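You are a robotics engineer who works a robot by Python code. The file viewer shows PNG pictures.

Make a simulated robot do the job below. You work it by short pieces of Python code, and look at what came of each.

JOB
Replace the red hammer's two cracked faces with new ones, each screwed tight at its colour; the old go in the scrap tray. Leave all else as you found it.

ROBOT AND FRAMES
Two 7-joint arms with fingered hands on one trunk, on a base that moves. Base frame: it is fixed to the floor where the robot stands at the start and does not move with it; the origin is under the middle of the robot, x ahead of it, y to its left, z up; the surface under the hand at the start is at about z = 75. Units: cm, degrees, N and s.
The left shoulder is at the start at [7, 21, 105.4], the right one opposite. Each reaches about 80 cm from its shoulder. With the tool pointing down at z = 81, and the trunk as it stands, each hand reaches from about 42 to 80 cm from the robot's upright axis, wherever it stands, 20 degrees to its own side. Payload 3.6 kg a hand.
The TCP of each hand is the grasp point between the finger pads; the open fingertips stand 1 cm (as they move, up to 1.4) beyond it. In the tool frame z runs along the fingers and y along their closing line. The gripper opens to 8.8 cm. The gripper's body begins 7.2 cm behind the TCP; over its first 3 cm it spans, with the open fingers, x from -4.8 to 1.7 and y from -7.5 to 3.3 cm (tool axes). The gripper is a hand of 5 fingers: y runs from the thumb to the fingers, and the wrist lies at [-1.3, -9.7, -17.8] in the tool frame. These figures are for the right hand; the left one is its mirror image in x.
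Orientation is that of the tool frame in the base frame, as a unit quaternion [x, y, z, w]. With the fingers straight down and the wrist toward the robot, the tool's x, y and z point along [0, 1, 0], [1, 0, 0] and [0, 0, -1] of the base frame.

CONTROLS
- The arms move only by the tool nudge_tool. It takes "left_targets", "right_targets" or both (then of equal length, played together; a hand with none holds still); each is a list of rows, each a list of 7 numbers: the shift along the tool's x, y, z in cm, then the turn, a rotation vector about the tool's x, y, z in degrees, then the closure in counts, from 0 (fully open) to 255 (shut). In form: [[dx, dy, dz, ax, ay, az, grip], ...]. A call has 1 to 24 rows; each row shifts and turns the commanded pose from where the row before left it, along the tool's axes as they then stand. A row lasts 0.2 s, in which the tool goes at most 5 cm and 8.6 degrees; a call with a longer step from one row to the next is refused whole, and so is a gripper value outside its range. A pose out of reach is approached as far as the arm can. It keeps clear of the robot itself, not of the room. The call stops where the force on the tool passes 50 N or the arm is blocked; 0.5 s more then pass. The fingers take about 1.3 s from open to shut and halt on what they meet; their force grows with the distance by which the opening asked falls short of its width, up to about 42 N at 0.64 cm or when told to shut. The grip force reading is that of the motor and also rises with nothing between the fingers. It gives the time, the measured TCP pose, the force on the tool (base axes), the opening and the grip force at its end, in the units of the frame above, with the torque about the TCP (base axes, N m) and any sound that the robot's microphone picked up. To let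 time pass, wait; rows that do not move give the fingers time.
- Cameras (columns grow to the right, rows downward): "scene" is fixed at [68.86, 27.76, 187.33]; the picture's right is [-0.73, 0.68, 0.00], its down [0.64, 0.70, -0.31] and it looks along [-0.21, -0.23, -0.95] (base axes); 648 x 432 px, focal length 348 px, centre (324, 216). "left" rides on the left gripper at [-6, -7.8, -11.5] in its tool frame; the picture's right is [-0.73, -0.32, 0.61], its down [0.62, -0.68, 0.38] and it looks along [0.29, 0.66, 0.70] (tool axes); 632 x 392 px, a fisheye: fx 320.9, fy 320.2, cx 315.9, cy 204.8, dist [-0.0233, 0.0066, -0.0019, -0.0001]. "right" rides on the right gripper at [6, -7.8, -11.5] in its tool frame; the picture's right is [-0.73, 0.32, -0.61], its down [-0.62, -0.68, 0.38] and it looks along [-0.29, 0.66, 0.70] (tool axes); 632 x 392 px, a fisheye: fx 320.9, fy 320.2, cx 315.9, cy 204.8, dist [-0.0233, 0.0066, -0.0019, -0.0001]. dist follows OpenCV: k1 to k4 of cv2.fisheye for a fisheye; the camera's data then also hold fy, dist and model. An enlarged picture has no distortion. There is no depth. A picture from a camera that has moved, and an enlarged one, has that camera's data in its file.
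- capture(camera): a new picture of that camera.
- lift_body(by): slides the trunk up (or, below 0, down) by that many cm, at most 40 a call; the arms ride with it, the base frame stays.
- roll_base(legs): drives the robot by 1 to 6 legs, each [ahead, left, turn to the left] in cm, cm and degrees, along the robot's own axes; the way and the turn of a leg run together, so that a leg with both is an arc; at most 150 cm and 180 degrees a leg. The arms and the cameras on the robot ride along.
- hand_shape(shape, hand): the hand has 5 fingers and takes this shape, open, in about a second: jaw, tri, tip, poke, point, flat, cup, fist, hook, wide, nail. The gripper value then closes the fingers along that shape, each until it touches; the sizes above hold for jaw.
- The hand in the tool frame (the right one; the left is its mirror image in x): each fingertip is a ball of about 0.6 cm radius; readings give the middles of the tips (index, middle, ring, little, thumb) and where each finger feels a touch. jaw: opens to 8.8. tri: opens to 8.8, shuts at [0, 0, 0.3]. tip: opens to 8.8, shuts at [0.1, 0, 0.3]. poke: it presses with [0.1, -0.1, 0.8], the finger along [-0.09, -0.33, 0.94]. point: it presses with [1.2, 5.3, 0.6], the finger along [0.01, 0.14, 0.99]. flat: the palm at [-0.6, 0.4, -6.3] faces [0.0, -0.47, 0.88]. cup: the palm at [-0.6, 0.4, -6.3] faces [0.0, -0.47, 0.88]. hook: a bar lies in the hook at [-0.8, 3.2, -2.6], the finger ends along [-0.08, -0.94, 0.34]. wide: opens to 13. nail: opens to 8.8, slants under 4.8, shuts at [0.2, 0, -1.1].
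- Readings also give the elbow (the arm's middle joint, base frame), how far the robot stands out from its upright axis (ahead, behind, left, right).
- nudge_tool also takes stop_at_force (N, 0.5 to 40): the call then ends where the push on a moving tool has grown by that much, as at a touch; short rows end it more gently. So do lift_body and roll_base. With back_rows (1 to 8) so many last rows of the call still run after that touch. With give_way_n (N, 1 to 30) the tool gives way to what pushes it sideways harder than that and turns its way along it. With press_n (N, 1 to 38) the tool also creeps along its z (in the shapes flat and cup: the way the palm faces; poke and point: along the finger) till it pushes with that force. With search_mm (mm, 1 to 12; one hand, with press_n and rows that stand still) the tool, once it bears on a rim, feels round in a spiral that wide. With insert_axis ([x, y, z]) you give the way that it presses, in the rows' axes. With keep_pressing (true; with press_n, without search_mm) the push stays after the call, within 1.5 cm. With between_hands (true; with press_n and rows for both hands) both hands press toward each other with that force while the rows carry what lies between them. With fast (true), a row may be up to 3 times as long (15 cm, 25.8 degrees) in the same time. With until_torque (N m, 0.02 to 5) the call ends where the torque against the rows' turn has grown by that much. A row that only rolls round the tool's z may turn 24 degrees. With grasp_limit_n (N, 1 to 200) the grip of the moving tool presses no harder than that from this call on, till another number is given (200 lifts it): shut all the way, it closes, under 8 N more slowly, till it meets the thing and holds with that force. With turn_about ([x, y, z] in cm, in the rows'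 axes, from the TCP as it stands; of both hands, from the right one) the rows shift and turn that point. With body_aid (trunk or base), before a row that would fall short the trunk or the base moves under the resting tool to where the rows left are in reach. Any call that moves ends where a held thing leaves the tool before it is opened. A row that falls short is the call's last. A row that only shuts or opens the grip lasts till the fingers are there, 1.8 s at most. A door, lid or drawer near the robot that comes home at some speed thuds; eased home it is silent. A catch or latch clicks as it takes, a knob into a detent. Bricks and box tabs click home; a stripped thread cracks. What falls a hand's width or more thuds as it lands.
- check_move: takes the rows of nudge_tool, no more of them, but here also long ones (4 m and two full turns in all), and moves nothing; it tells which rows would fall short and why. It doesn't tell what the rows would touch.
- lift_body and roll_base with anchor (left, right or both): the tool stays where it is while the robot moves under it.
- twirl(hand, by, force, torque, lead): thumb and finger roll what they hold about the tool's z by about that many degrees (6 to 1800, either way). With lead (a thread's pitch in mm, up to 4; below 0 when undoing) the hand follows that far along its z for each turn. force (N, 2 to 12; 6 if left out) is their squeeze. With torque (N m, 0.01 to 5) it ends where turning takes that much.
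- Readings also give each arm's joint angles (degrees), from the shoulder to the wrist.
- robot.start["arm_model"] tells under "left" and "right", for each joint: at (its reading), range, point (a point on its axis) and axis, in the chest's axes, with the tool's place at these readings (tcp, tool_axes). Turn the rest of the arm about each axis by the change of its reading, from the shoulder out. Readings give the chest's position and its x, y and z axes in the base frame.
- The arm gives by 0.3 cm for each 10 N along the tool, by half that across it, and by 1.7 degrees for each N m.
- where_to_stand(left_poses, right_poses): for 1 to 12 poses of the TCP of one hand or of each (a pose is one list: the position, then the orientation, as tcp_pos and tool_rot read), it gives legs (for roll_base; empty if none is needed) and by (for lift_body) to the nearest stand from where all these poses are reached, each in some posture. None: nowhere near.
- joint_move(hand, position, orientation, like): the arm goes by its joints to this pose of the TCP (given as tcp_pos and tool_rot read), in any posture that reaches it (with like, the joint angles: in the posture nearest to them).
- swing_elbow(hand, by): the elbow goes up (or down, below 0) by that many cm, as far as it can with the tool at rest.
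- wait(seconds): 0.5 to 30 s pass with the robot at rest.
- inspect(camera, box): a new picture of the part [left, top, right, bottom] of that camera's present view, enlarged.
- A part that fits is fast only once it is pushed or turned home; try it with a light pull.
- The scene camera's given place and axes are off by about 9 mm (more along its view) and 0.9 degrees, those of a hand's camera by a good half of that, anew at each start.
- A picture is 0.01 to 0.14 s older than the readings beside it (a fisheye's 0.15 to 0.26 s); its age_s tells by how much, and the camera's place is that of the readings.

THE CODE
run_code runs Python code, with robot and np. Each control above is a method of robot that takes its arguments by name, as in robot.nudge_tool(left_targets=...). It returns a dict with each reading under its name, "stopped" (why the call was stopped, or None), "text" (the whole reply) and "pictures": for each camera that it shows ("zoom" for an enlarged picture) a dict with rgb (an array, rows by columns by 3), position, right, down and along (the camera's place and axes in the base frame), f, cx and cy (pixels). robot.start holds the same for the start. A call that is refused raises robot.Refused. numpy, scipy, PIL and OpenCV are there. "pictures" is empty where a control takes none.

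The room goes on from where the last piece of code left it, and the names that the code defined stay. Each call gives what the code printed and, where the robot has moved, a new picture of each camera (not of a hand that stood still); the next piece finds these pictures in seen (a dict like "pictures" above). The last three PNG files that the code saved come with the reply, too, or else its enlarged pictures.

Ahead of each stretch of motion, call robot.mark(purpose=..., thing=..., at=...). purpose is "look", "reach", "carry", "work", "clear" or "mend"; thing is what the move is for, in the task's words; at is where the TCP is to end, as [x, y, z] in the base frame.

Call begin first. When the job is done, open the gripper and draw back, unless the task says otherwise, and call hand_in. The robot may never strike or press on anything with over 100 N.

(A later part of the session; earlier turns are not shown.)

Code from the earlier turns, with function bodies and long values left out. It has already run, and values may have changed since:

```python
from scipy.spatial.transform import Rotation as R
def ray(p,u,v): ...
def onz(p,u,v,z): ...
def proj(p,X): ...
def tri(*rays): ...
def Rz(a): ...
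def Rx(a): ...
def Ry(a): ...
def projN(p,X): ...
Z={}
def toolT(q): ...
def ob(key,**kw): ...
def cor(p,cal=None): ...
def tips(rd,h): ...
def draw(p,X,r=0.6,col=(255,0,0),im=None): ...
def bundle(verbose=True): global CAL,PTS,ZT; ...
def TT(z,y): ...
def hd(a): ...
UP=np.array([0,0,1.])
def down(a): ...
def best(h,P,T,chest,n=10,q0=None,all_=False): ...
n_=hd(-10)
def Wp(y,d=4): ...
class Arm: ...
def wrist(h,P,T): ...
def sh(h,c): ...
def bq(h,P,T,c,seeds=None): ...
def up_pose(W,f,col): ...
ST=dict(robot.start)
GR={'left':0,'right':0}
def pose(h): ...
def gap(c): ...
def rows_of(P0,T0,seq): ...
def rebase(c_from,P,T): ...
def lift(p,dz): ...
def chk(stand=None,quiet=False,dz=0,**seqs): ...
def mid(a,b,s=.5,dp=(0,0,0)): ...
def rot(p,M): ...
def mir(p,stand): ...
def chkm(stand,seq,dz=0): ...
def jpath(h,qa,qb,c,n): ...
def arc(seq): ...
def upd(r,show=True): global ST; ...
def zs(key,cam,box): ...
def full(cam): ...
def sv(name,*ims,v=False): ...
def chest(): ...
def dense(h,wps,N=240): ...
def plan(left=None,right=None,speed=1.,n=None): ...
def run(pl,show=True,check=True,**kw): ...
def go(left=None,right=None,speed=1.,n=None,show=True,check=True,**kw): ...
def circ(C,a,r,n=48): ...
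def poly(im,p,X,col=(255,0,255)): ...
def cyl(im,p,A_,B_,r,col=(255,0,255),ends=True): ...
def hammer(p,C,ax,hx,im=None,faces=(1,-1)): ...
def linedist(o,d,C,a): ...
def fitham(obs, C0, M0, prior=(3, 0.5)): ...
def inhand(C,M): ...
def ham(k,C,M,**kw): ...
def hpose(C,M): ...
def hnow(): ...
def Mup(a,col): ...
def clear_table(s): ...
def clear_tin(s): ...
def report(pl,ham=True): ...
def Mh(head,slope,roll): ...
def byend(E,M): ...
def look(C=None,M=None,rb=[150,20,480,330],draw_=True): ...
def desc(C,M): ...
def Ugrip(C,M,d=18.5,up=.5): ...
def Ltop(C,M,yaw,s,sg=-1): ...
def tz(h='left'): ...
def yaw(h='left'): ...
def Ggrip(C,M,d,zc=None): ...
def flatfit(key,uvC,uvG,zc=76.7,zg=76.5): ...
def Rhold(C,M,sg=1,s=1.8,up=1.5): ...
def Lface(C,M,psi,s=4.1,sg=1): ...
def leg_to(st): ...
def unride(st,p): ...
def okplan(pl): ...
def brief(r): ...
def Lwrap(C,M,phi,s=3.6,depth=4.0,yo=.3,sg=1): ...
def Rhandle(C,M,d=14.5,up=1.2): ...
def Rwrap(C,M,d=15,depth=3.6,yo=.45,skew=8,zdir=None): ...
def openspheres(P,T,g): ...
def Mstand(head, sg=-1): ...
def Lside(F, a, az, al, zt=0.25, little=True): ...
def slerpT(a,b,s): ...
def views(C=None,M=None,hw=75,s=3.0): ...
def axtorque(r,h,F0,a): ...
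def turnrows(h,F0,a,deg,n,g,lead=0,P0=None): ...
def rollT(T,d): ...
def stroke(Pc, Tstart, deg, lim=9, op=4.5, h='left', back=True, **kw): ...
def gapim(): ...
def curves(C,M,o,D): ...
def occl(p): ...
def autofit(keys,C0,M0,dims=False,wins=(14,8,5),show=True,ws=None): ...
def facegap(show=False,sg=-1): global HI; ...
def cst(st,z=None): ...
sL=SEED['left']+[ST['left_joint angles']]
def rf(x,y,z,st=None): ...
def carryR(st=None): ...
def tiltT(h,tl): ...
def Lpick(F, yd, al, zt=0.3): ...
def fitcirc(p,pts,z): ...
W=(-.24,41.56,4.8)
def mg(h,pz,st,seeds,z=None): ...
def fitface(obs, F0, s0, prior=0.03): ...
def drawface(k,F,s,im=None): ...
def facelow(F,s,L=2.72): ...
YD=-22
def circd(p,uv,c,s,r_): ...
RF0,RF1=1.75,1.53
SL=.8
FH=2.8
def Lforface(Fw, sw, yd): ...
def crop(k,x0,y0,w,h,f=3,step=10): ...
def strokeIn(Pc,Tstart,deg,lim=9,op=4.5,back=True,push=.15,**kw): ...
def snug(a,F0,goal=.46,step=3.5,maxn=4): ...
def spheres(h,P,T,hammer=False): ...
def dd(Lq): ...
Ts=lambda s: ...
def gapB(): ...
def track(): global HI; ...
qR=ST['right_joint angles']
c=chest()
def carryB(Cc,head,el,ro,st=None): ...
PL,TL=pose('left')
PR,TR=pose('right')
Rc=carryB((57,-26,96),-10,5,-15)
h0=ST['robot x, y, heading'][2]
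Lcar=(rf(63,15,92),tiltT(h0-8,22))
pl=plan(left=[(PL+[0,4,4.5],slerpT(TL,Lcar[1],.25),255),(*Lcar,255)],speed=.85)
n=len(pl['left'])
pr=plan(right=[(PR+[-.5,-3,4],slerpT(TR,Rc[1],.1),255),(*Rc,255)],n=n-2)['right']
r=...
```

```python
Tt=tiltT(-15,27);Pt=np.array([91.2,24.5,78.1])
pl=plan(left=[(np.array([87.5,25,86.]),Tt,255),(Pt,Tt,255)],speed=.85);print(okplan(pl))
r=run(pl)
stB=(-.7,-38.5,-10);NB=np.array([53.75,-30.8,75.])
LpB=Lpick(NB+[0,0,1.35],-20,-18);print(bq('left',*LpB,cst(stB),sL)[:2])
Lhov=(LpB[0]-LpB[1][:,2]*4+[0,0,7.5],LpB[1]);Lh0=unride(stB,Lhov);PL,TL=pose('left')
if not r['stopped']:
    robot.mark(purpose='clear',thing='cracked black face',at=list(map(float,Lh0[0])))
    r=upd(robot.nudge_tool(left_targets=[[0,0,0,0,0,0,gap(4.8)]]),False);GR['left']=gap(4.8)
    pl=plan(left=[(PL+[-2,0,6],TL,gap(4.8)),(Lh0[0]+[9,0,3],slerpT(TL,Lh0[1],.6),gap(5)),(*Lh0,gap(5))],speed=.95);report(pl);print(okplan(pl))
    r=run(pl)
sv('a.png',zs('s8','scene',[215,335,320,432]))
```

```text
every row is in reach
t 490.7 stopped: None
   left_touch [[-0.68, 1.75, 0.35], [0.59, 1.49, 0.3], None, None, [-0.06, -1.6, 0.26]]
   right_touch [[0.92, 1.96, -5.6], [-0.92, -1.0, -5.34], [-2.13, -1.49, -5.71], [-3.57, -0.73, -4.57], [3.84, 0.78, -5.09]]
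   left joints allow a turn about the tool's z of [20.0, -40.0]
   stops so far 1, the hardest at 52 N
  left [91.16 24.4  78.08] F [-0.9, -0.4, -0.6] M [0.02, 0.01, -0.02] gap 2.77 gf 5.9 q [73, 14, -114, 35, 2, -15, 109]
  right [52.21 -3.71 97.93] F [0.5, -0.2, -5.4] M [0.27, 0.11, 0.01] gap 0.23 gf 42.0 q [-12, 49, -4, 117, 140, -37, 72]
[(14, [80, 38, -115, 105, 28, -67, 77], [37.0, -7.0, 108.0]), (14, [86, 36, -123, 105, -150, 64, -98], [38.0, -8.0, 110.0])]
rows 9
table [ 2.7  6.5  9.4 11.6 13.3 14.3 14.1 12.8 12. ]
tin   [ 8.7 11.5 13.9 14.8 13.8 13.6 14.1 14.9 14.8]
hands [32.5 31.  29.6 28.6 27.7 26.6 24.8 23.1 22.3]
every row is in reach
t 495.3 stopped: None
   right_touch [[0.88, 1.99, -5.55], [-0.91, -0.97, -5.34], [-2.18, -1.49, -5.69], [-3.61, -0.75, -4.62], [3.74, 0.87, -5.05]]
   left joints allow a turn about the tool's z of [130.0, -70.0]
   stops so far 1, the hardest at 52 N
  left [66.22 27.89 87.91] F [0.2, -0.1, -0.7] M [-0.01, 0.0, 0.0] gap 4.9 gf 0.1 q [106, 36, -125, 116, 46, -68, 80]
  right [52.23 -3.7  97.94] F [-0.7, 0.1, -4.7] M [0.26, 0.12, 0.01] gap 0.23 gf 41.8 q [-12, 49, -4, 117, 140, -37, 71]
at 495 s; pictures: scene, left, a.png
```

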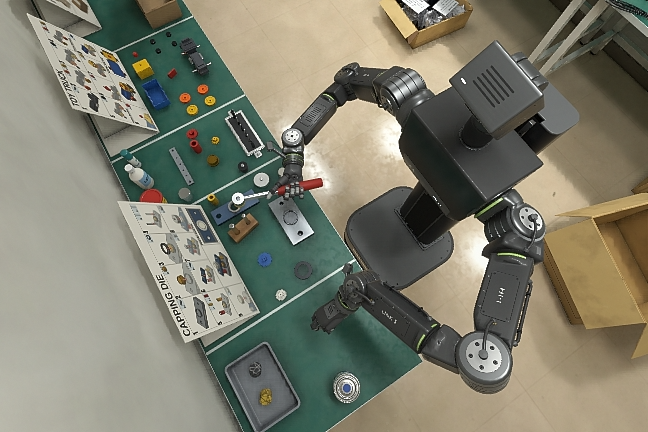

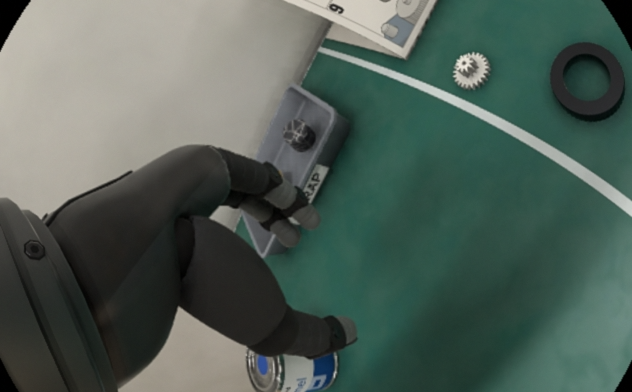

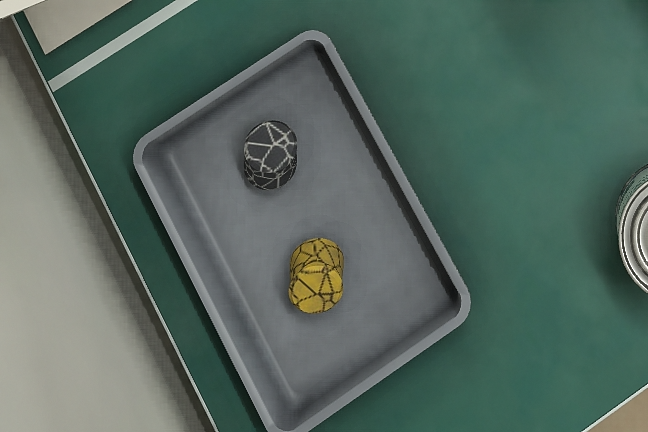

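```python
x,y,h_=ST['robot x, y, heading'];Mr=Rz(stB[2]-h_);s_=spheres('right',*pose('right'),True)
Q=(s_[:,:3]-[x,y,0])@Mr.T+[stB[0],stB[1],0];E=Mr@(np.array(ST['right_elbow'])-[x,y,0])+[stB[0],stB[1],0]
print('min y',(Q[:,1]-s_[:,3]).min(),'max n',(Q@n_+s_[:,3]).max(),'low',(Q[:,2]-s_[:,3]).min(),'elbow',E)
pS=cor(full('scene'));print('box corners',onz(pS,183,16,75),onz(pS,154,29,75))
if (Q[:,1]-s_[:,3]).min()>-87:
    robot.mark(purpose='reach',thing='new black face',at=list(map(float,LpB[0])))
    r=upd(robot.roll_base(legs=[leg_to(stB)]));print(ST['robot x, y, heading'])
    Lp=full('left');uv=projN(cor(Lp),NB+[0,0,1.5]);print(uv);u,v=map(int,uv)
    sv('a.png',zs('l9','left',[u-35,v-35,u+35,v+35]),zs('l10','left',[u-110,max(v-110,0),u+110,min(v+110,391)]))
```

```text
min y -83.87714805760382 max n 64.5564313585369 low 87.39397084278724 elbow [ -2.98 -82.43  93.45]
box corners [  29.29 -104.45   75.  ] [  42.28 -106.68   75.  ]
t 499.0 stopped: None
   right_touch [[0.86, 1.95, -5.63], [-0.89, -1.06, -5.47], [-2.18, -1.54, -5.72], [-3.62, -0.83, -4.58], [3.81, 0.83, -5.06]]
   stops so far 1, the hardest at 52 N
  left [ 53.32 -32.17  87.9 ] F [-0.2, -0.3, 0.0] M [0.02, 0.0, 0.02] gap 4.9 gf 0.1 q [106, 36, -125, 116, 46, -68, 80]
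  right [ 39.21 -63.76  98.01] F [-0.5, 0.5, -4.8] M [0.29, 0.14, 0.0] gap 0.23 gf 42.0 q [-12, 49, -4, 117, 140, -37, 71]
[-1.13, -38.5, -9.9]
[427.48 289.81]
at 499 s; pictures: scene, right, left, a.png
```

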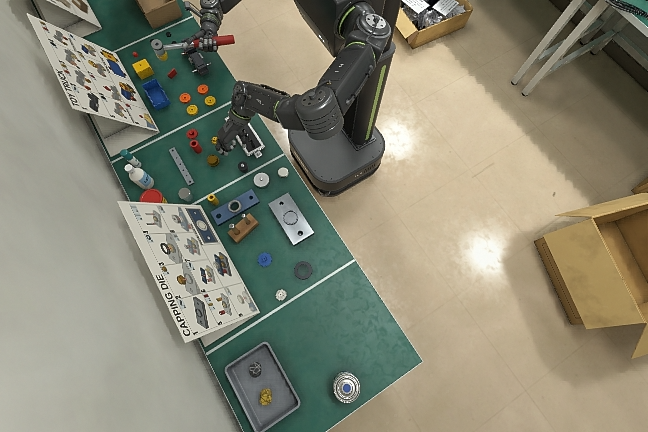

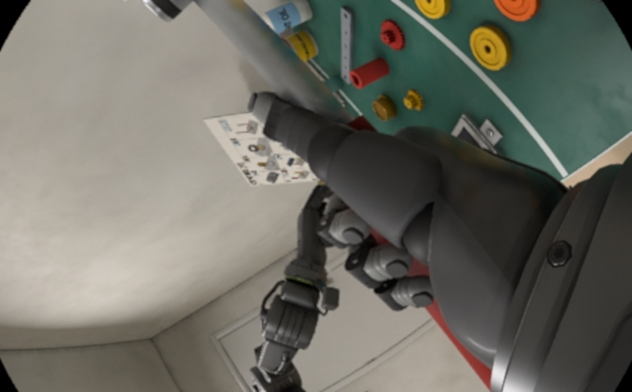

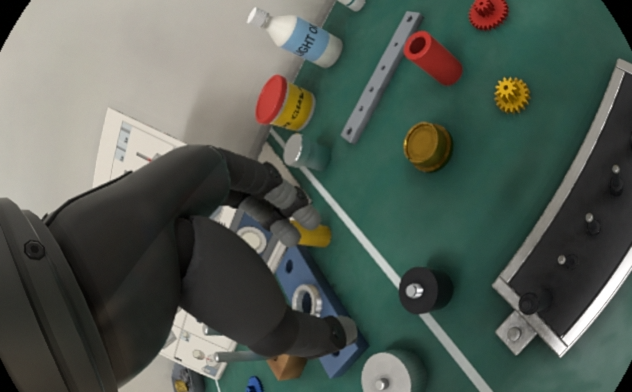

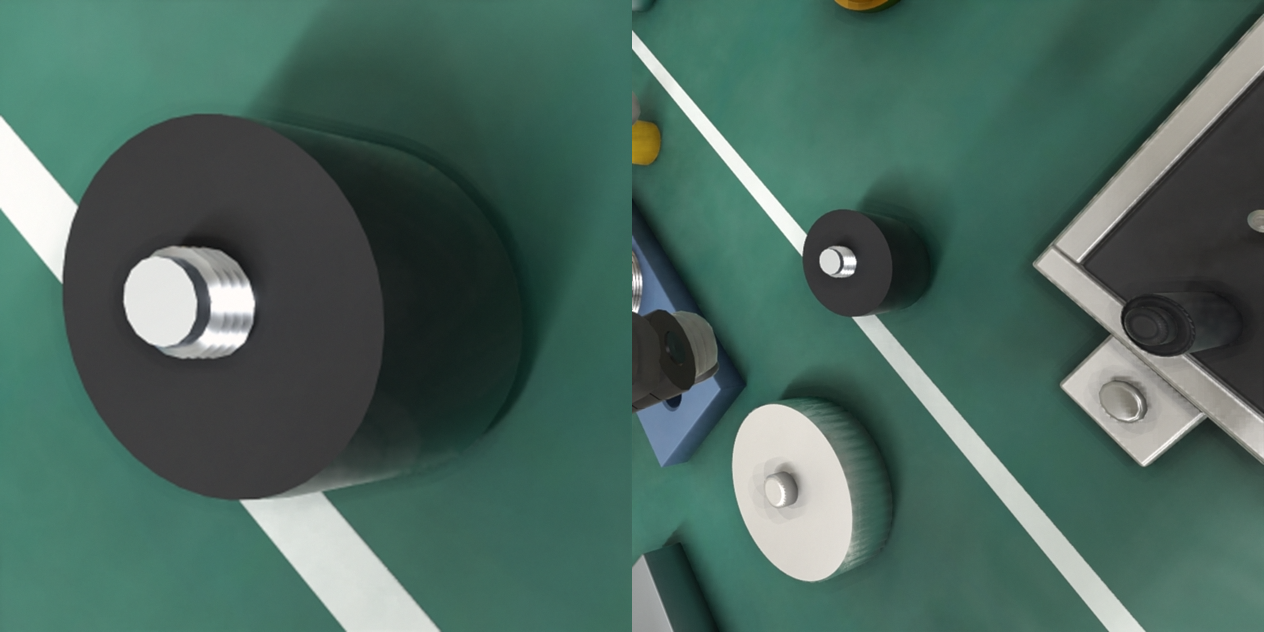

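```python
p=cor(Z['l9']);ps=cor(Z['s7'])
uvs=projN(ps,np.array([53.55,-31.95,76.5]));X,e=tri(ray(p,160,301),ray(ps,*uvs));print('stud top',X,e)
top=[(63,290),(100,175),(210,114),(330,175),(384,335),(335,460),(240,499),(115,430)]
for z in(77.6,77.8,78.0):print(z,fitcirc(p,top,z))
for z in (78.5,78.7,78.9):print(z,onz(p,160,301,z),fitcirc(p,[(124,298),(157,256),(197,303),(165,347)],z))
p2=cor(Z['l10']);print('gearbox corner',onz(p2,1033-632,265,77),'post',[onz(p2,1145-632,322,z) for z in(81,82)],'post base',onz(p2,1215-632,320,76.5),'knob',onz(p2,780-632,490,78.5))
old=cor(Z['r11']);d=np.linalg.norm(old['position']-np.array([59.96,40.47,84.3]));print('old black stud dia',59.5*d/old['f'],'face',223*d/old['f'])
```

```text
stud top [ 53.8  -30.78  78.6 ] [0.05, 0.05]
77.6 (array([ 53.85, -30.68,   1.76]), np.float64(0.024861346666880557))
77.8 (array([ 53.73, -30.77,   1.74]), np.float64(0.024605956622949066))
78.0 (array([ 53.62, -30.85,   1.72]), np.float64(0.024350566583544175))
78.5 [ 53.81 -30.71  78.5 ] (array([ 53.81, -30.71,   0.4 ]), np.float64(0.0025496136757910404))
78.7 [ 53.69 -30.8   78.7 ] (array([ 53.69, -30.79,   0.4 ]), np.float64(0.0025221531829661137))
78.9 [ 53.57 -30.88  78.9 ] (array([ 53.57, -30.88,   0.4 ]), np.float64(0.002494692690402256))
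gearbox corner [ 49.24 -33.97  77.  ] post [array([ 45.8 , -35.14,  81.  ]), array([ 45.61, -35.36,  82.  ])] post base [ 45.66 -35.09  76.5 ] knob [ 51.61 -23.25  78.5 ]
old black stud dia 2.0605382032812214 face 7.722689400532981
at 499 s; pictures: none, as the robot has not moved
```

```python
NB=np.array([53.75,-30.77,75.]);LpB=Lpick(NB+[0,0,1.4],-20,-18)
pl=plan(left=[(LpB[0]-LpB[1][:,2]*4,LpB[1],gap(4.8)),(*LpB,gap(4.8))],speed=.6);report(pl);print(okplan(pl))
r=run(pl);err=pose('left')[0]-LpB[0];print(err,tips(ST,'left')[[0,1,4]])
a=zs('l9','left',[250,200,390,340]);a=drawface('l9',NB+[0,0,FH],UP)
sv('a.png',a)
```

```text
rows 6
table [10.8  8.5  6.2  3.9  1.7  0.7]
tin   [73.7 73.4 73.2 73.  72.2 71.8]
hands [22.1 21.9 21.9 22.2 23.3 23.9]
every row is in reach
t 500.6 stopped: None
   right_touch [[0.9, 1.97, -5.6], [-0.97, -0.94, -5.48], [-2.14, -1.47, -5.67], [-3.62, -0.8, -4.59], [3.79, 0.81, -5.13]]
   left joints allow a turn about the tool's z of [40.0, -60.0]
   stops so far 1, the hardest at 52 N
  left [ 53.55 -30.93  76.65] F [0.4, -0.3, -0.5] M [-0.03, -0.02, -0.01] gap 4.81 gf 0.0 q [89, 35, -126, 106, 30, -63, 85]
  right [ 39.15 -63.9   98.11] F [-0.2, 0.5, -5.2] M [0.28, 0.09, 0.03] gap 0.23 gf 42.1 q [-12, 49, -4, 117, 140, -37, 72]
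[-0.17 -0.07 -0.04] [[ 56.18 -32.6   76.14]
 [ 56.73 -31.19  76.59]
 [ 50.63 -29.77  76.33]]
at 501 s; pictures: scene, left, a.png
```

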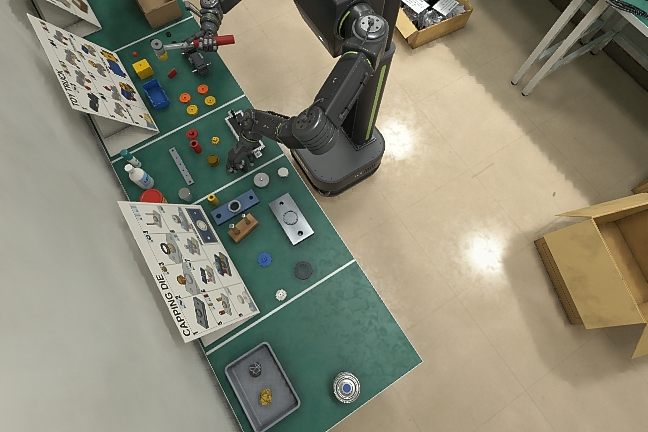

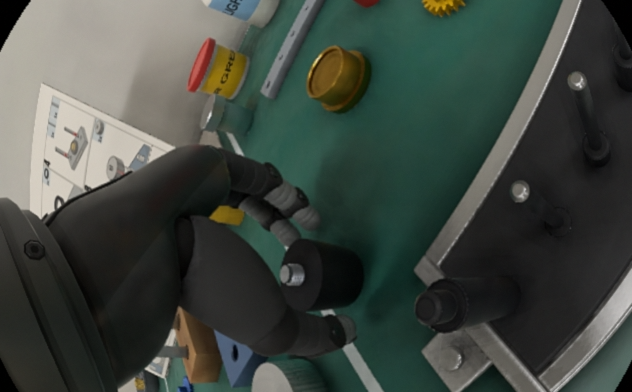

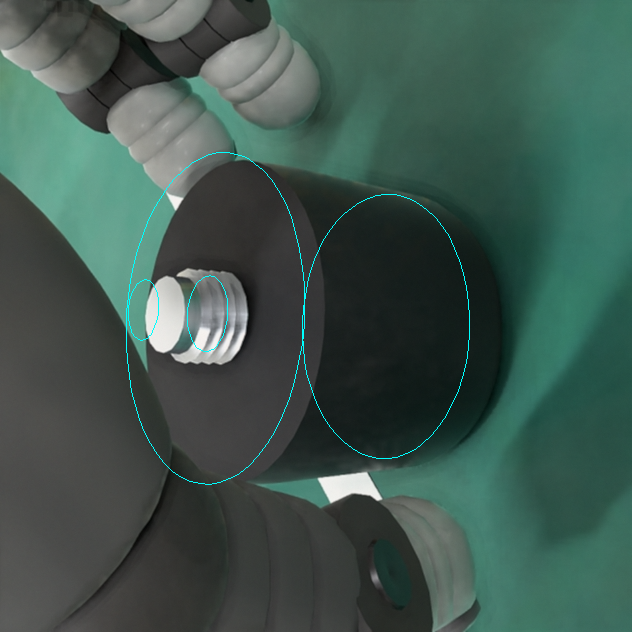

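```python
PL,TL=pose('left')
robot.mark(purpose='carry',thing='new black face',at=[60,43,77])
r=upd(robot.nudge_tool(left_targets=[[0,0,0,0,0,0,255]]+rows_of(PL,TL,[(PL+UP*.7,TL,255),(PL+UP*2.2,TL,255)]),grasp_limit_n=8));GR['left']=255
print(r['left_fingertips']);a=zs('l9','left',[250,200,390,340])
if sum(t is not None for t in r.get('left_touch',[]))==3 and 2.3<r['left_finger_gap']<3.1:
    PL,TL=pose('left');h0=ST['robot x, y, heading'][2]
    Lcar=Lpick(rf(56,8,90),h0-15,25)
    pl=plan(left=[(PL+[0,0,6],TL,255),(*Lcar,255)],speed=.9);report(pl);print(okplan(pl))
    r=run(pl)
    if not r['stopped']:
        r=upd(robot.roll_base(legs=[leg_to(W)]));print(ST['robot x, y, heading'])
sv('a.png',a,zs('l9','left',[250,200,390,340]))
```

```text
t 502.7 stopped: None
   left_touch [[-0.58, 1.45, 0.3], [0.6, 1.55, 0.31], None, None, [-0.11, -1.69, 0.24]]
   right_touch [[0.82, 2.02, -5.67], [-0.94, -0.99, -5.42], [-2.2, -1.52, -5.71], [-3.58, -0.82, -4.58], [3.78, 0.76, -5.09]]
   left joints allow a turn about the tool's z of [50.0, -60.0]
   stops so far 1, the hardest at 52 N
  left [ 53.78 -31.02  78.98] F [-0.1, 1.2, -0.5] M [-0.01, -0.03, 0.01] gap 2.73 gf 8.7 q [92, 36, -125, 109, 33, -65, 83]
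  right [ 39.15 -63.9   98.1 ] F [-0.1, 0.4, -3.8] M [0.26, 0.15, -0.02] gap 0.23 gf 42.0 q [-12, 49, -4, 117, 140, -37, 72]
[[-0.68, 1.85, 0.29], [0.81, 1.88, 0.27], [2.08, -0.56, -5.15], [2.93, -0.68, -5.78], [0.01, -2.1, 0.27]]
rows 9
table [ 4.9  8.8 11.8 12.9 13.5 13.9 14.1 14.3 14.3]
tin   [72.  72.3 73.2 74.2 74.4 73.5 72.5 71.5 71. ]
hands [23.3 23.2 23.7 24.3 25.  25.7 26.3 26.9 27.1]
every row is in reach
t 505.1 stopped: None
   left_touch [[-0.63, 1.49, 0.33], [0.59, 1.49, 0.23], None, None, [-0.12, -1.71, 0.17]]
   right_touch [[0.9, 2.03, -5.59], [-0.9, -1.03, -5.37], [-2.17, -1.5, -5.75], [-3.58, -0.84, -4.62], [3.81, 0.79, -5.17]]
   left joints allow a turn about the tool's z of [10.0, -120.0]
   stops so far 1, the hardest at 52 N
  left [ 55.34 -40.04  90.22] F [-0.1, -0.2, -0.5] M [-0.02, 0.01, 0.0] gap 2.64 gf 7.7 q [95, 45, -111, 102, 73, -30, 62]
  right [ 39.15 -63.88  98.09] F [0.1, 0.0, -4.4] M [0.23, 0.11, -0.01] gap 0.23 gf 42.3 q [-12, 48, -4, 116, 140, -38, 71]
t 509.8 stopped: None
   left_touch [[-0.68, 1.48, 0.38], [0.56, 1.48, 0.28], None, None, [-0.16, -1.75, 0.2]]
   right_touch [[0.86, 2.06, -5.68], [-0.92, -0.99, -5.39], [-2.17, -1.46, -5.69], [-3.61, -0.78, -4.6], [3.75, 0.79, -5.06]]
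   stops so far 1, the hardest at 52 N
  left [54.75 52.93 90.09] F [-0.1, 0.9, -0.1] M [0.01, -0.01, 0.0] gap 2.68 gf 7.5 q [95, 45, -111, 102, 73, -30, 62]
  right [45.23 25.79 98.02] F [-0.4, 0.6, -4.5] M [0.21, 0.15, 0.01] gap 0.23 gf 42.6 q [-12, 48, -4, 116, 140, -38, 71]
[-0.38, 40.26, 4.9]
at 510 s; pictures: scene, right, left, a.png
```

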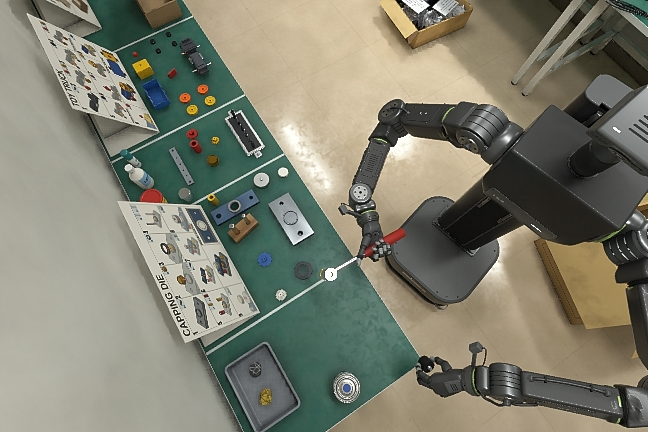

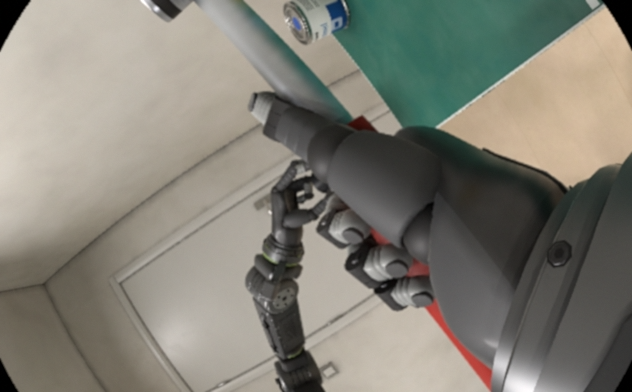

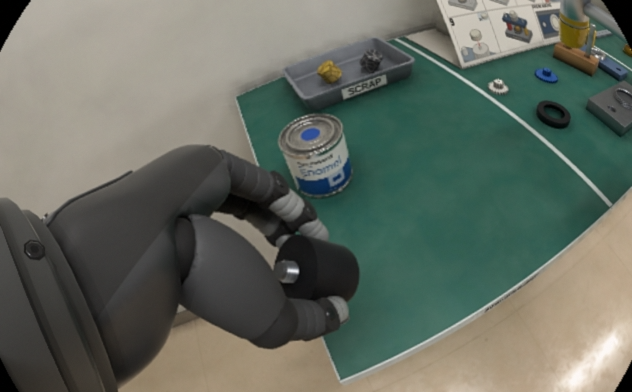

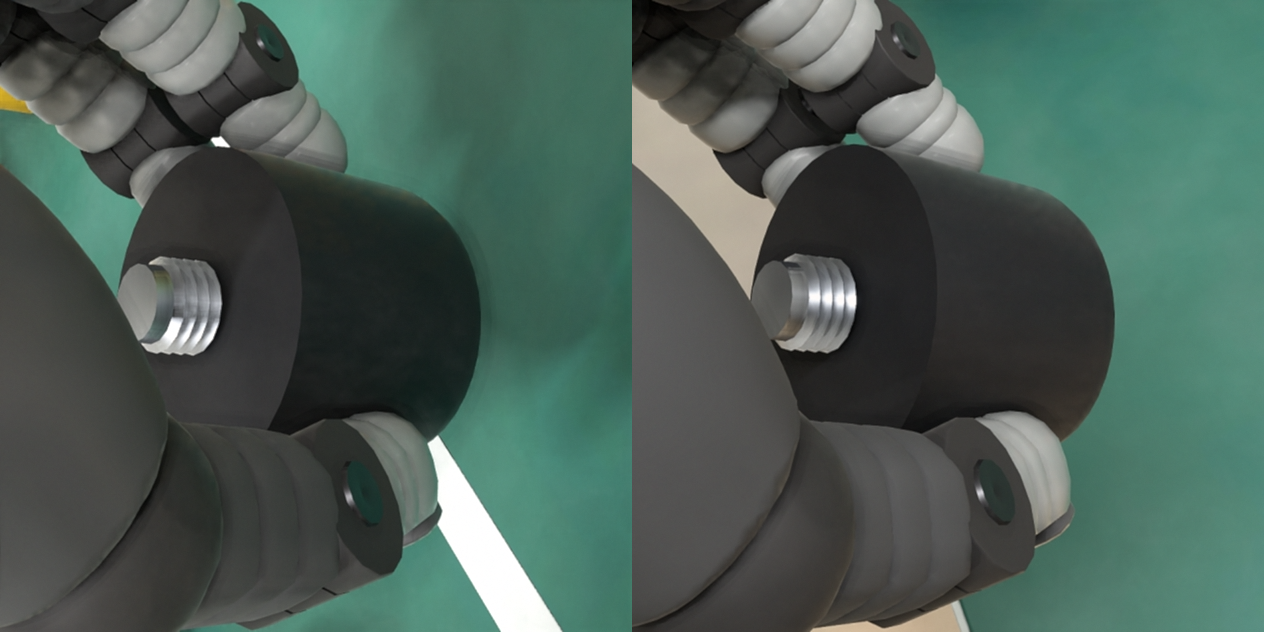

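```python
FI=(np.array([.63,-.05,-1.38]),np.array([.29,.03,-.956]))
P1,T1_=Lpick([60,42,77],YD,54);P1[2]=77.15
pl=plan(left=[(P1+[-.5,2,4.5],slerpT(pose('left')[1],T1_,.9),255),(P1+[0,0,1.2],T1_,255),(P1,T1_,255)],speed=.65);report(pl);print(okplan(pl))
r=run(pl);err=pose('left')[0]-P1;print(err)
if abs(err[2])<.25 and not r['stopped']:
    r=upd(robot.nudge_tool(left_targets=[[0,0,0,0,0,0,gap(4.4)]]*2));GR['left']=gap(4.4)
sv('a.png',zs('l9','left',[250,200,390,340]));sv('b.png',zs('s8','scene',[358,330,400,360]))
```

```text
rows 9
table [13.8 13.  12.  10.7  9.   7.   4.8  2.4  1. ]
tin   [15.  13.6 12.  10.3  8.   6.1  5.1  4.8  4.8]
hands [26.8 26.1 25.4 24.8 24.3 24.1 24.  24.2 24.5]
every row is in reach
t 512.8 stopped: None
   left_touch [[-0.71, 1.5, 0.39], [0.6, 1.43, 0.28], None, None, [-0.1, -1.68, 0.3]]
   right_touch [[0.96, 1.97, -5.58], [-0.92, -1.09, -5.41], [-2.16, -1.5, -5.69], [-3.65, -0.8, -4.52], [3.84, 0.81, -5.04]]
   left joints allow a turn about the tool's z of [10.0, -80.0]
   stops so far 1, the hardest at 52 N
  left [60.22 42.29 77.19] F [-0.8, 0.0, 0.1] M [0.0, 0.0, -0.03] gap 2.68 gf 7.8 q [56, 14, -72, 42, 130, -43, -21]
  right [45.25 25.78 98.02] F [-0.2, -0.2, -4.4] M [0.19, 0.14, 0.03] gap 0.23 gf 41.7 q [-12, 49, -4, 117, 140, -37, 72]
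[0.13 0.06 0.04]
t 514.5 stopped: None
   left_mean force [0.17, -0.15, -0.15]
   right_mean force [-0.12, -0.3, -4.56]
   right_touch [[0.85, 2.01, -5.59], [-0.99, -1.03, -5.41], [-2.26, -1.46, -5.73], [-3.62, -0.86, -4.57], [3.83, 0.76, -5.07]]
   left joints allow a turn about the tool's z of [10.0, -80.0]
   stops so far 1, the hardest at 52 N
  left [60.21 42.31 77.21] F [-0.2, -0.7, 0.4] M [-0.02, -0.03, 0.02] gap 4.32 gf 0.1 q [56, 14, -72, 42, 130, -43, -21]
  right [45.24 25.78 98.02] F [-0.7, -0.5, -4.7] M [0.23, 0.17, 0.02] gap 0.23 gf 41.9 q [-12, 49, -4, 117, 140, -37, 72]
at 515 s; pictures: scene, left, a.png, b.png
```

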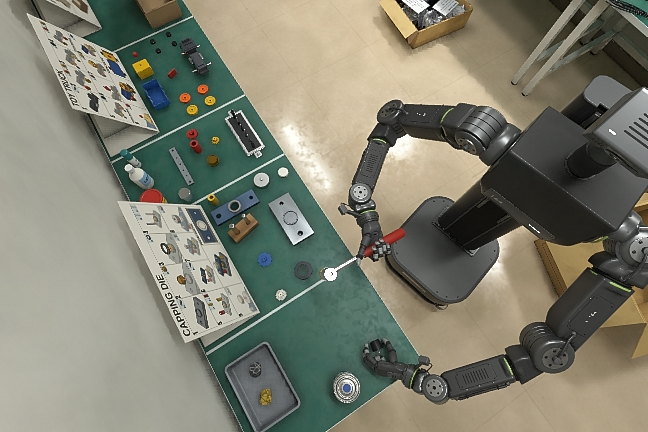

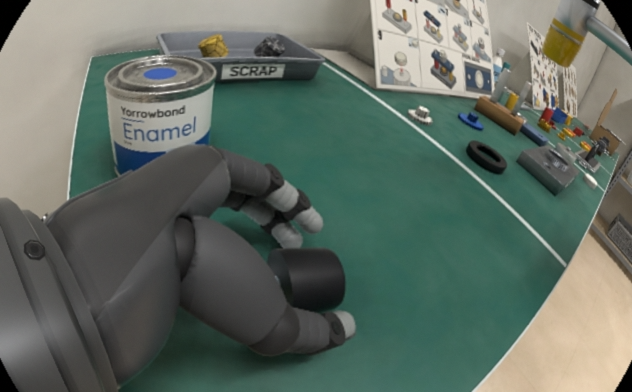

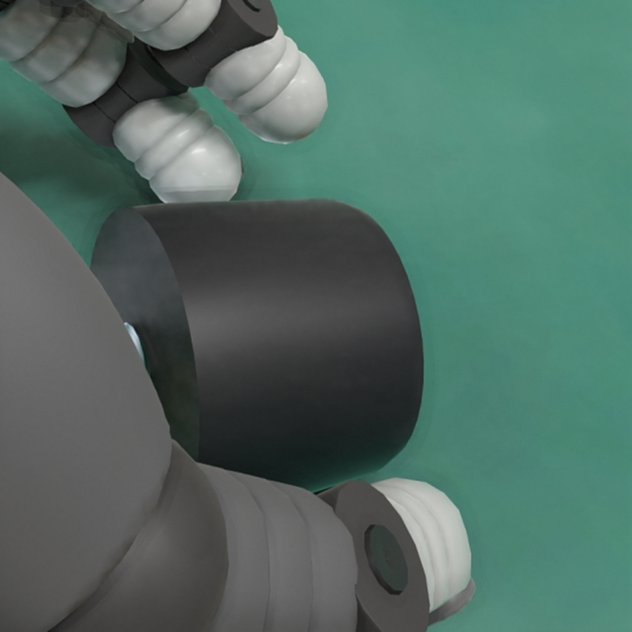

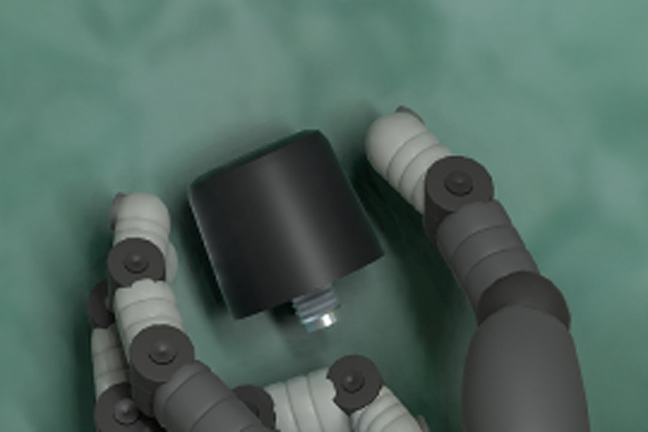

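```python
ps=cor(Z['s8']);Q=[onz(ps,u,v,76.75) for u,v in[(233,319),(384,254),(189,187),(321,130)]];f0=(Q[0]+Q[1])/2;s0=f0-(Q[2]+Q[3])/2;print(f0,np.linalg.norm(s0));s0/=np.linalg.norm(s0)
F,s=fitface([('l9',('circ',0,RF0),[(130,207),(168,255),(194,340),(198,440),(97,240)]),('l9',('side',),[(220,201),(300,199),(270,480)]),('l9',('circ',-2.7,RF1),[(392,240),(423,365),(405,445)]),
 ('s8',('circ',0,RF0),[(233,319),(384,254),(308,292)]),('s8',('side',),[(208,250),(355,195)]),('s8',('pt',SL),[(323,329)])],f0,s0+[0,0,.04])
az=np.degrees(np.arctan2(s[1],s[0]));print(F,s,az);yd=az-90;Fc=F-s*1.3
Lq=Lpick(Fc+[0,0,.02],yd,-50)
pl=plan(left=[(*Lpick(Fc+[0,-.2,.4],yd,25),gap(4.6)),(*Lpick(Fc+[0,0,.3],yd,-15),gap(4.6)),(*Lq,gap(4.5))],speed=.95);report(pl);print(okplan(pl))
if abs(az-67)<6 and abs(F[2]-76.75)<.25:
    robot.mark(purpose='reach',thing='new black face',at=list(map(float,Lq[0])))
    r=run(pl);print(pose('left')[0]-Lq[0],tips(ST,'left')[[0,1,4]])
zs('l9','left',[250,200,390,340]);sv('a.png',drawface('l9',F,s))
```

```text
[60.68 43.99 76.75] 2.7130900827245483
face rms 0.037 0.16
[60.78 44.04 76.69] [0.34 0.94 0.03] 70.3262336128406
rows 15
table [1.3 1.3 1.3 1.4 1.3 1.3 1.3 1.3 1.3 1.2 1.2 1.2 1.1 1.  1. ]
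tin   [4.7 4.7 4.8 4.9 5.  5.2 5.4 5.6 5.9 6.1 6.4 6.6 6.9 7.  7. ]
hands [23.7 22.  20.2 18.4 16.6 14.8 13.2 11.8 10.7  9.9  8.8  6.7  4.8  3.4  3. ]
every row is in reach
t 518.0 stopped: None
   right_touch [[0.91, 2.02, -5.58], [-0.98, -1.09, -5.41], [-2.17, -1.52, -5.75], [-3.54, -0.78, -4.65], [3.83, 0.79, -5.16]]
   left joints allow a turn about the tool's z of [70.0, -20.0]
   stops so far 1, the hardest at 52 N
  left [60.16 42.46 76.81] F [0.2, -0.3, -0.1] M [0.03, -0.01, 0.0] gap 4.51 gf 0.2 q [73, -10, -117, 58, 26, -78, 54]
  right [45.23 25.78 98.03] F [0.2, -0.6, -4.0] M [0.23, 0.2, 0.03] gap 0.23 gf 42.1 q [-12, 49, -4, 117, 140, -37, 72]
[-0.11 -0.14 -0.05] [[62.71 41.3  76.12]
 [63.13 42.22 77.26]
 [57.38 43.66 76.73]]
at 518 s; pictures: scene, left, a.png
```

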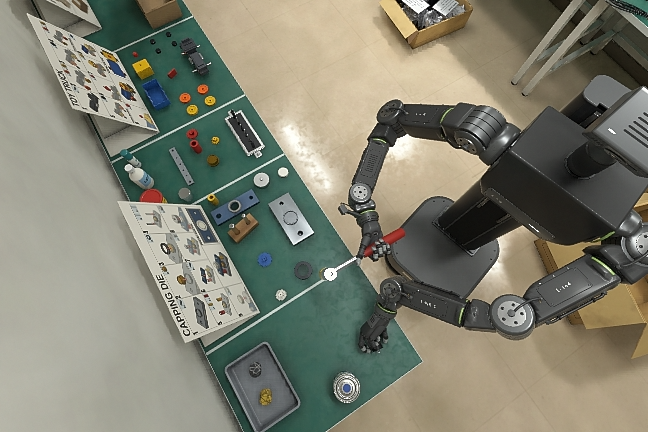

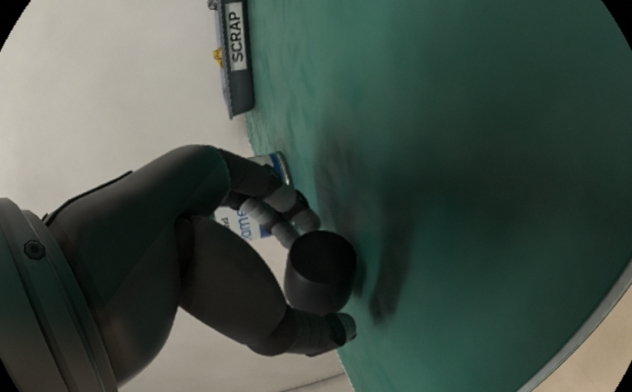

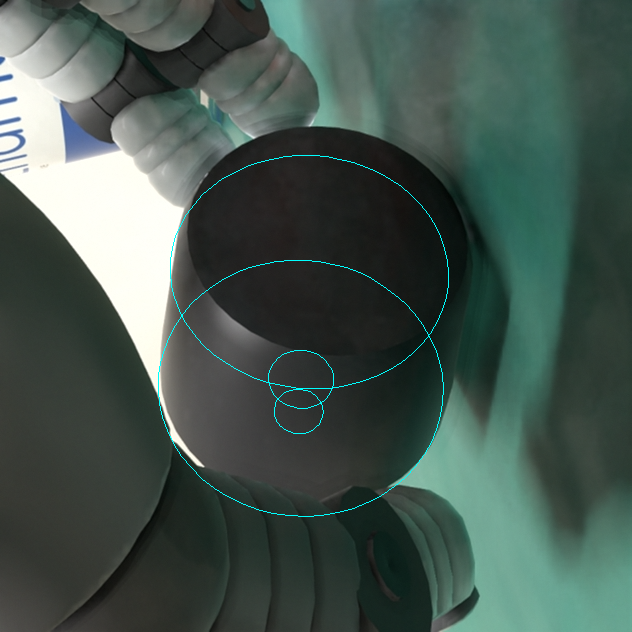

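```python
PL,TL=pose('left')
robot.mark(purpose='carry',thing='new black face',at=[60,40,85])
r=upd(robot.nudge_tool(left_targets=[[0,0,0,0,0,0,255]]+rows_of(PL,TL,[(PL+UP*.6,TL,255),(PL+UP*1.8,TL,255)]),grasp_limit_n=8));GR['left']=255
print(r['left_fingertips'])
FI=(np.array([.83,.1,1.05]),np.array([.69,0.0,.724]))
zs('l9','left',[250,200,390,340]);PL,TL=pose('left');sv('a.png',drawface('l9',PL+TL@FI[0],TL@FI[1]))
zs('r9','right',[110,0,290,6]);C,M=autofit(['r9'],*hnow(),wins=(20,14,8,5));HI=inhand(C,M);print(HI)
Cb=np.array([59.9,40.0,80.1]);Rb=hpose(Cb,Mstand(-5.5,1));PR,TR=pose('right')
Lh=Lforface(Cb+[.15,-.05,0]+UP*(2.45+.8+1.5),-UP,-3)
pl=plan(left=[(np.array([60.5,44.5,86.]),slerpT(TL,Lh[1],.5),255),(Lh[0]+[0,1.5,3],slerpT(TL,Lh[1],.95),255),(*Lh,255)],speed=.85)
n=len(pl['left']);pr=plan(right=[(Rb[0]+[-.5,-8,3],slerpT(TR,Rb[1],.85),255),(Rb[0]+[0,-.7,.8],Rb[1],255),(*Rb,255)],n=n-5)['right']
pl['right']=[(PR,TR,255)]*4+pr+[pr[-1]]
report(pl);print(okplan(pl))
print([np.round(P+T@HI[0],1).tolist() for P,T,g in pl['right']][4:]);print([np.round(P+T@FI[0],1).tolist() for P,T,g in pl['left']][4:])
```

```text
t 519.8 stopped: None
   left_touch [[-0.57, 1.47, 0.28], [0.75, 1.44, 0.4], None, None, [0.03, -1.75, 0.32]]
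   right_touch [[0.93, 2.02, -5.67], [-0.94, -1.01, -5.45], [-2.21, -1.53, -5.74], [-3.64, -0.71, -4.54], [3.85, 0.74, -5.05]]
   left joints allow a turn about the tool's z of [80.0, -20.0]
   stops so far 1, the hardest at 52 N
  left [60.05 42.6  78.73] F [-0.7, 0.1, -0.8] M [-0.01, 0.01, -0.02] gap 2.62 gf 7.7 q [74, -7, -112, 62, 24, -81, 51]
  right [45.24 25.78 98.02] F [-0.8, -0.6, -4.4] M [0.23, 0.19, 0.01] gap 0.23 gf 42.2 q [-12, 49, -4, 117, 140, -37, 72]
[[-0.66, 1.89, 0.22], [0.67, 1.81, 0.27], [2.09, -0.63, -5.05], [2.92, -0.57, -5.57], [-0.04, -2.19, 0.35]]
n {'r9': 75} med 0.004 C [58.71 19.03 95.69] ax [-0.06  0.26  0.96] hx [ 0.98 -0.17  0.1 ] 
(array([13.68,  5.03, -4.45]), array([[ 0.94,  0.13,  0.33],
       [ 0.34, -0.58, -0.74],
       [ 0.09,  0.8 , -0.59]]))
rows 16
table [ 3.4  4.5  5.5  6.5  7.5  8.4  8.8  7.1  5.7  4.2  2.9  2.1  1.5  0.6 -0.3 -0.3]
tin   [7.1 6.8 6.7 6.6 6.6 6.8 7.1 7.4 7.7 8.2 8.6 9.1 9.4 9.8 9.  7.8]
hands [ 3.   4.7  6.9  7.7  7.5  7.7  9.1 10.8 12.3 11.8  9.4  6.9  4.6  3.4  2.5  1.3]
every row is in reach
[[58.8, 19.8, 94.5], [58.8, 21.5, 92.1], [58.9, 23.4, 89.9], [59.1, 25.4, 87.9], [59.2, 27.5, 86.1], [59.3, 29.7, 84.5], [59.4, 32.0, 83.3], [59.6, 34.5, 82.5], [59.8, 36.9, 81.9], [59.9, 39.2, 81.0], [59.9, 40.0, 80.1], [59.9, 40.0, 80.1]]
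[[60.9, 45.4, 83.0], [60.9, 45.4, 83.8], [60.9, 45.4, 84.5], [60.8, 45.3, 85.1], [60.8, 45.1, 85.7], [60.6, 44.8, 86.2], [60.5, 44.3, 86.7], [60.3, 43.7, 87.2], [60.2, 42.9, 87.6], [60.1, 42.1, 87.8], [60.1, 40.7, 86.5], [60.1, 40.0, 84.9]]
at 520 s; pictures: scene, left, a.png, fit.png
```

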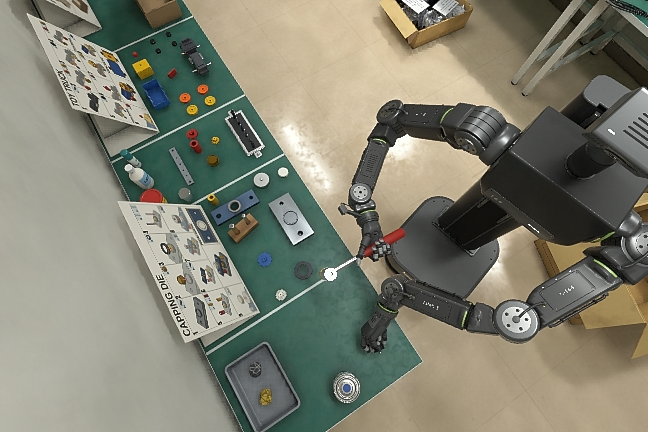

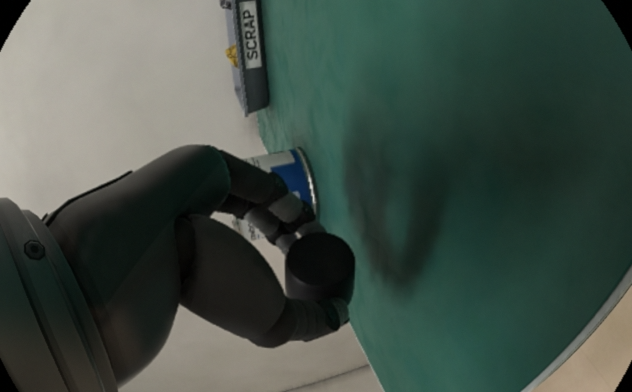

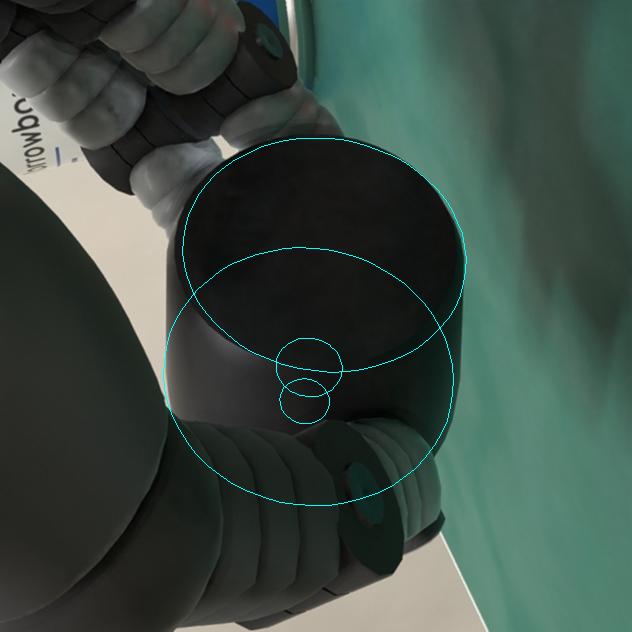

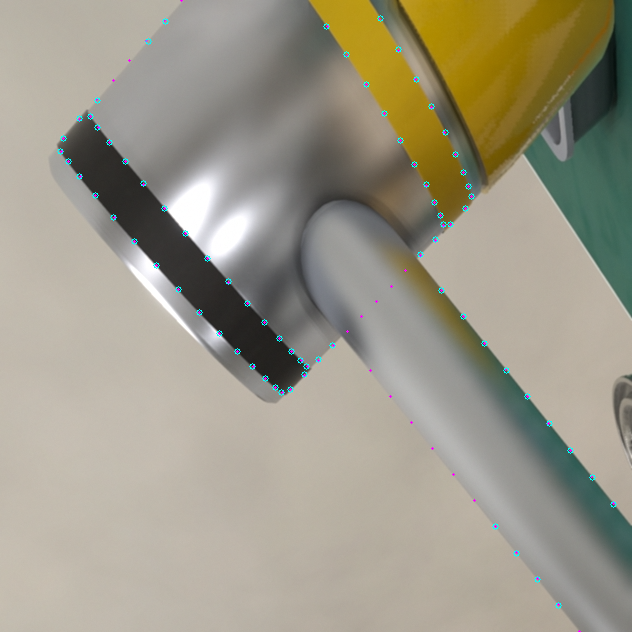

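```python
r=run(pl);print(pose('left')[0]-Lh[0],pose('right')[0]-Rb[0])
zs('r9','right',[110,0,290,6]);C,M=autofit(['r9'],*hnow(),wins=(14,10,6,4));HI=inhand(C,M)
zs('r10','right',[50,0,210,150]);zs('l11','left',[255,220,395,360]);zs('l12','left',[270,300,362,392])
PL,TL=pose('left');F,s=PL+TL@FI[0],TL@FI[1]
sv('a.png',Z['r10']['rgb'],drawface('r10',F,s));sv('b.png',Z['l11']['rgb'],Z['l12']['rgb']);sv('c.png',zs('s8','scene',[354,322,396,358]))
```

```text
t 524.3 stopped: None
   left_touch [[-0.65, 1.48, 0.36], [0.71, 1.54, 0.39], None, None, [-0.01, -1.63, 0.24]]
   right_touch [[0.81, 2.01, -5.61], [-0.9, -0.99, -5.37], [-2.1, -1.54, -5.71], [-3.57, -0.77, -4.64], [3.8, 0.79, -5.05]]
   left joints allow a turn about the tool's z of [10.0, -100.0]
   right joints allow a turn about the tool's z of [60.0, -40.0]
   stops so far 1, the hardest at 52 N
  left [60.05 39.95 86.12] F [0.3, 0.3, -0.2] M [0.01, -0.03, 0.0] gap 2.68 gf 7.7 q [58, 24, -70, 83, 56, -37, 62]
  right [46.13 44.78 84.81] F [-0.2, 0.0, -3.2] M [0.16, 0.06, 0.03] gap 0.23 gf 41.9 q [2, 11, -25, 84, 135, -46, 52]
[ 0.09 -0.13 -0.06] [-0.06  0.11 -0.03]
n {'r9': 80} med 0.003 C [59.7  40.13 80.18] ax [-0.01 -0.    1.  ] hx [ 0.99 -0.11  0.01]
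at 524 s; pictures: scene, right, left, a.png, b.png, c.png
```

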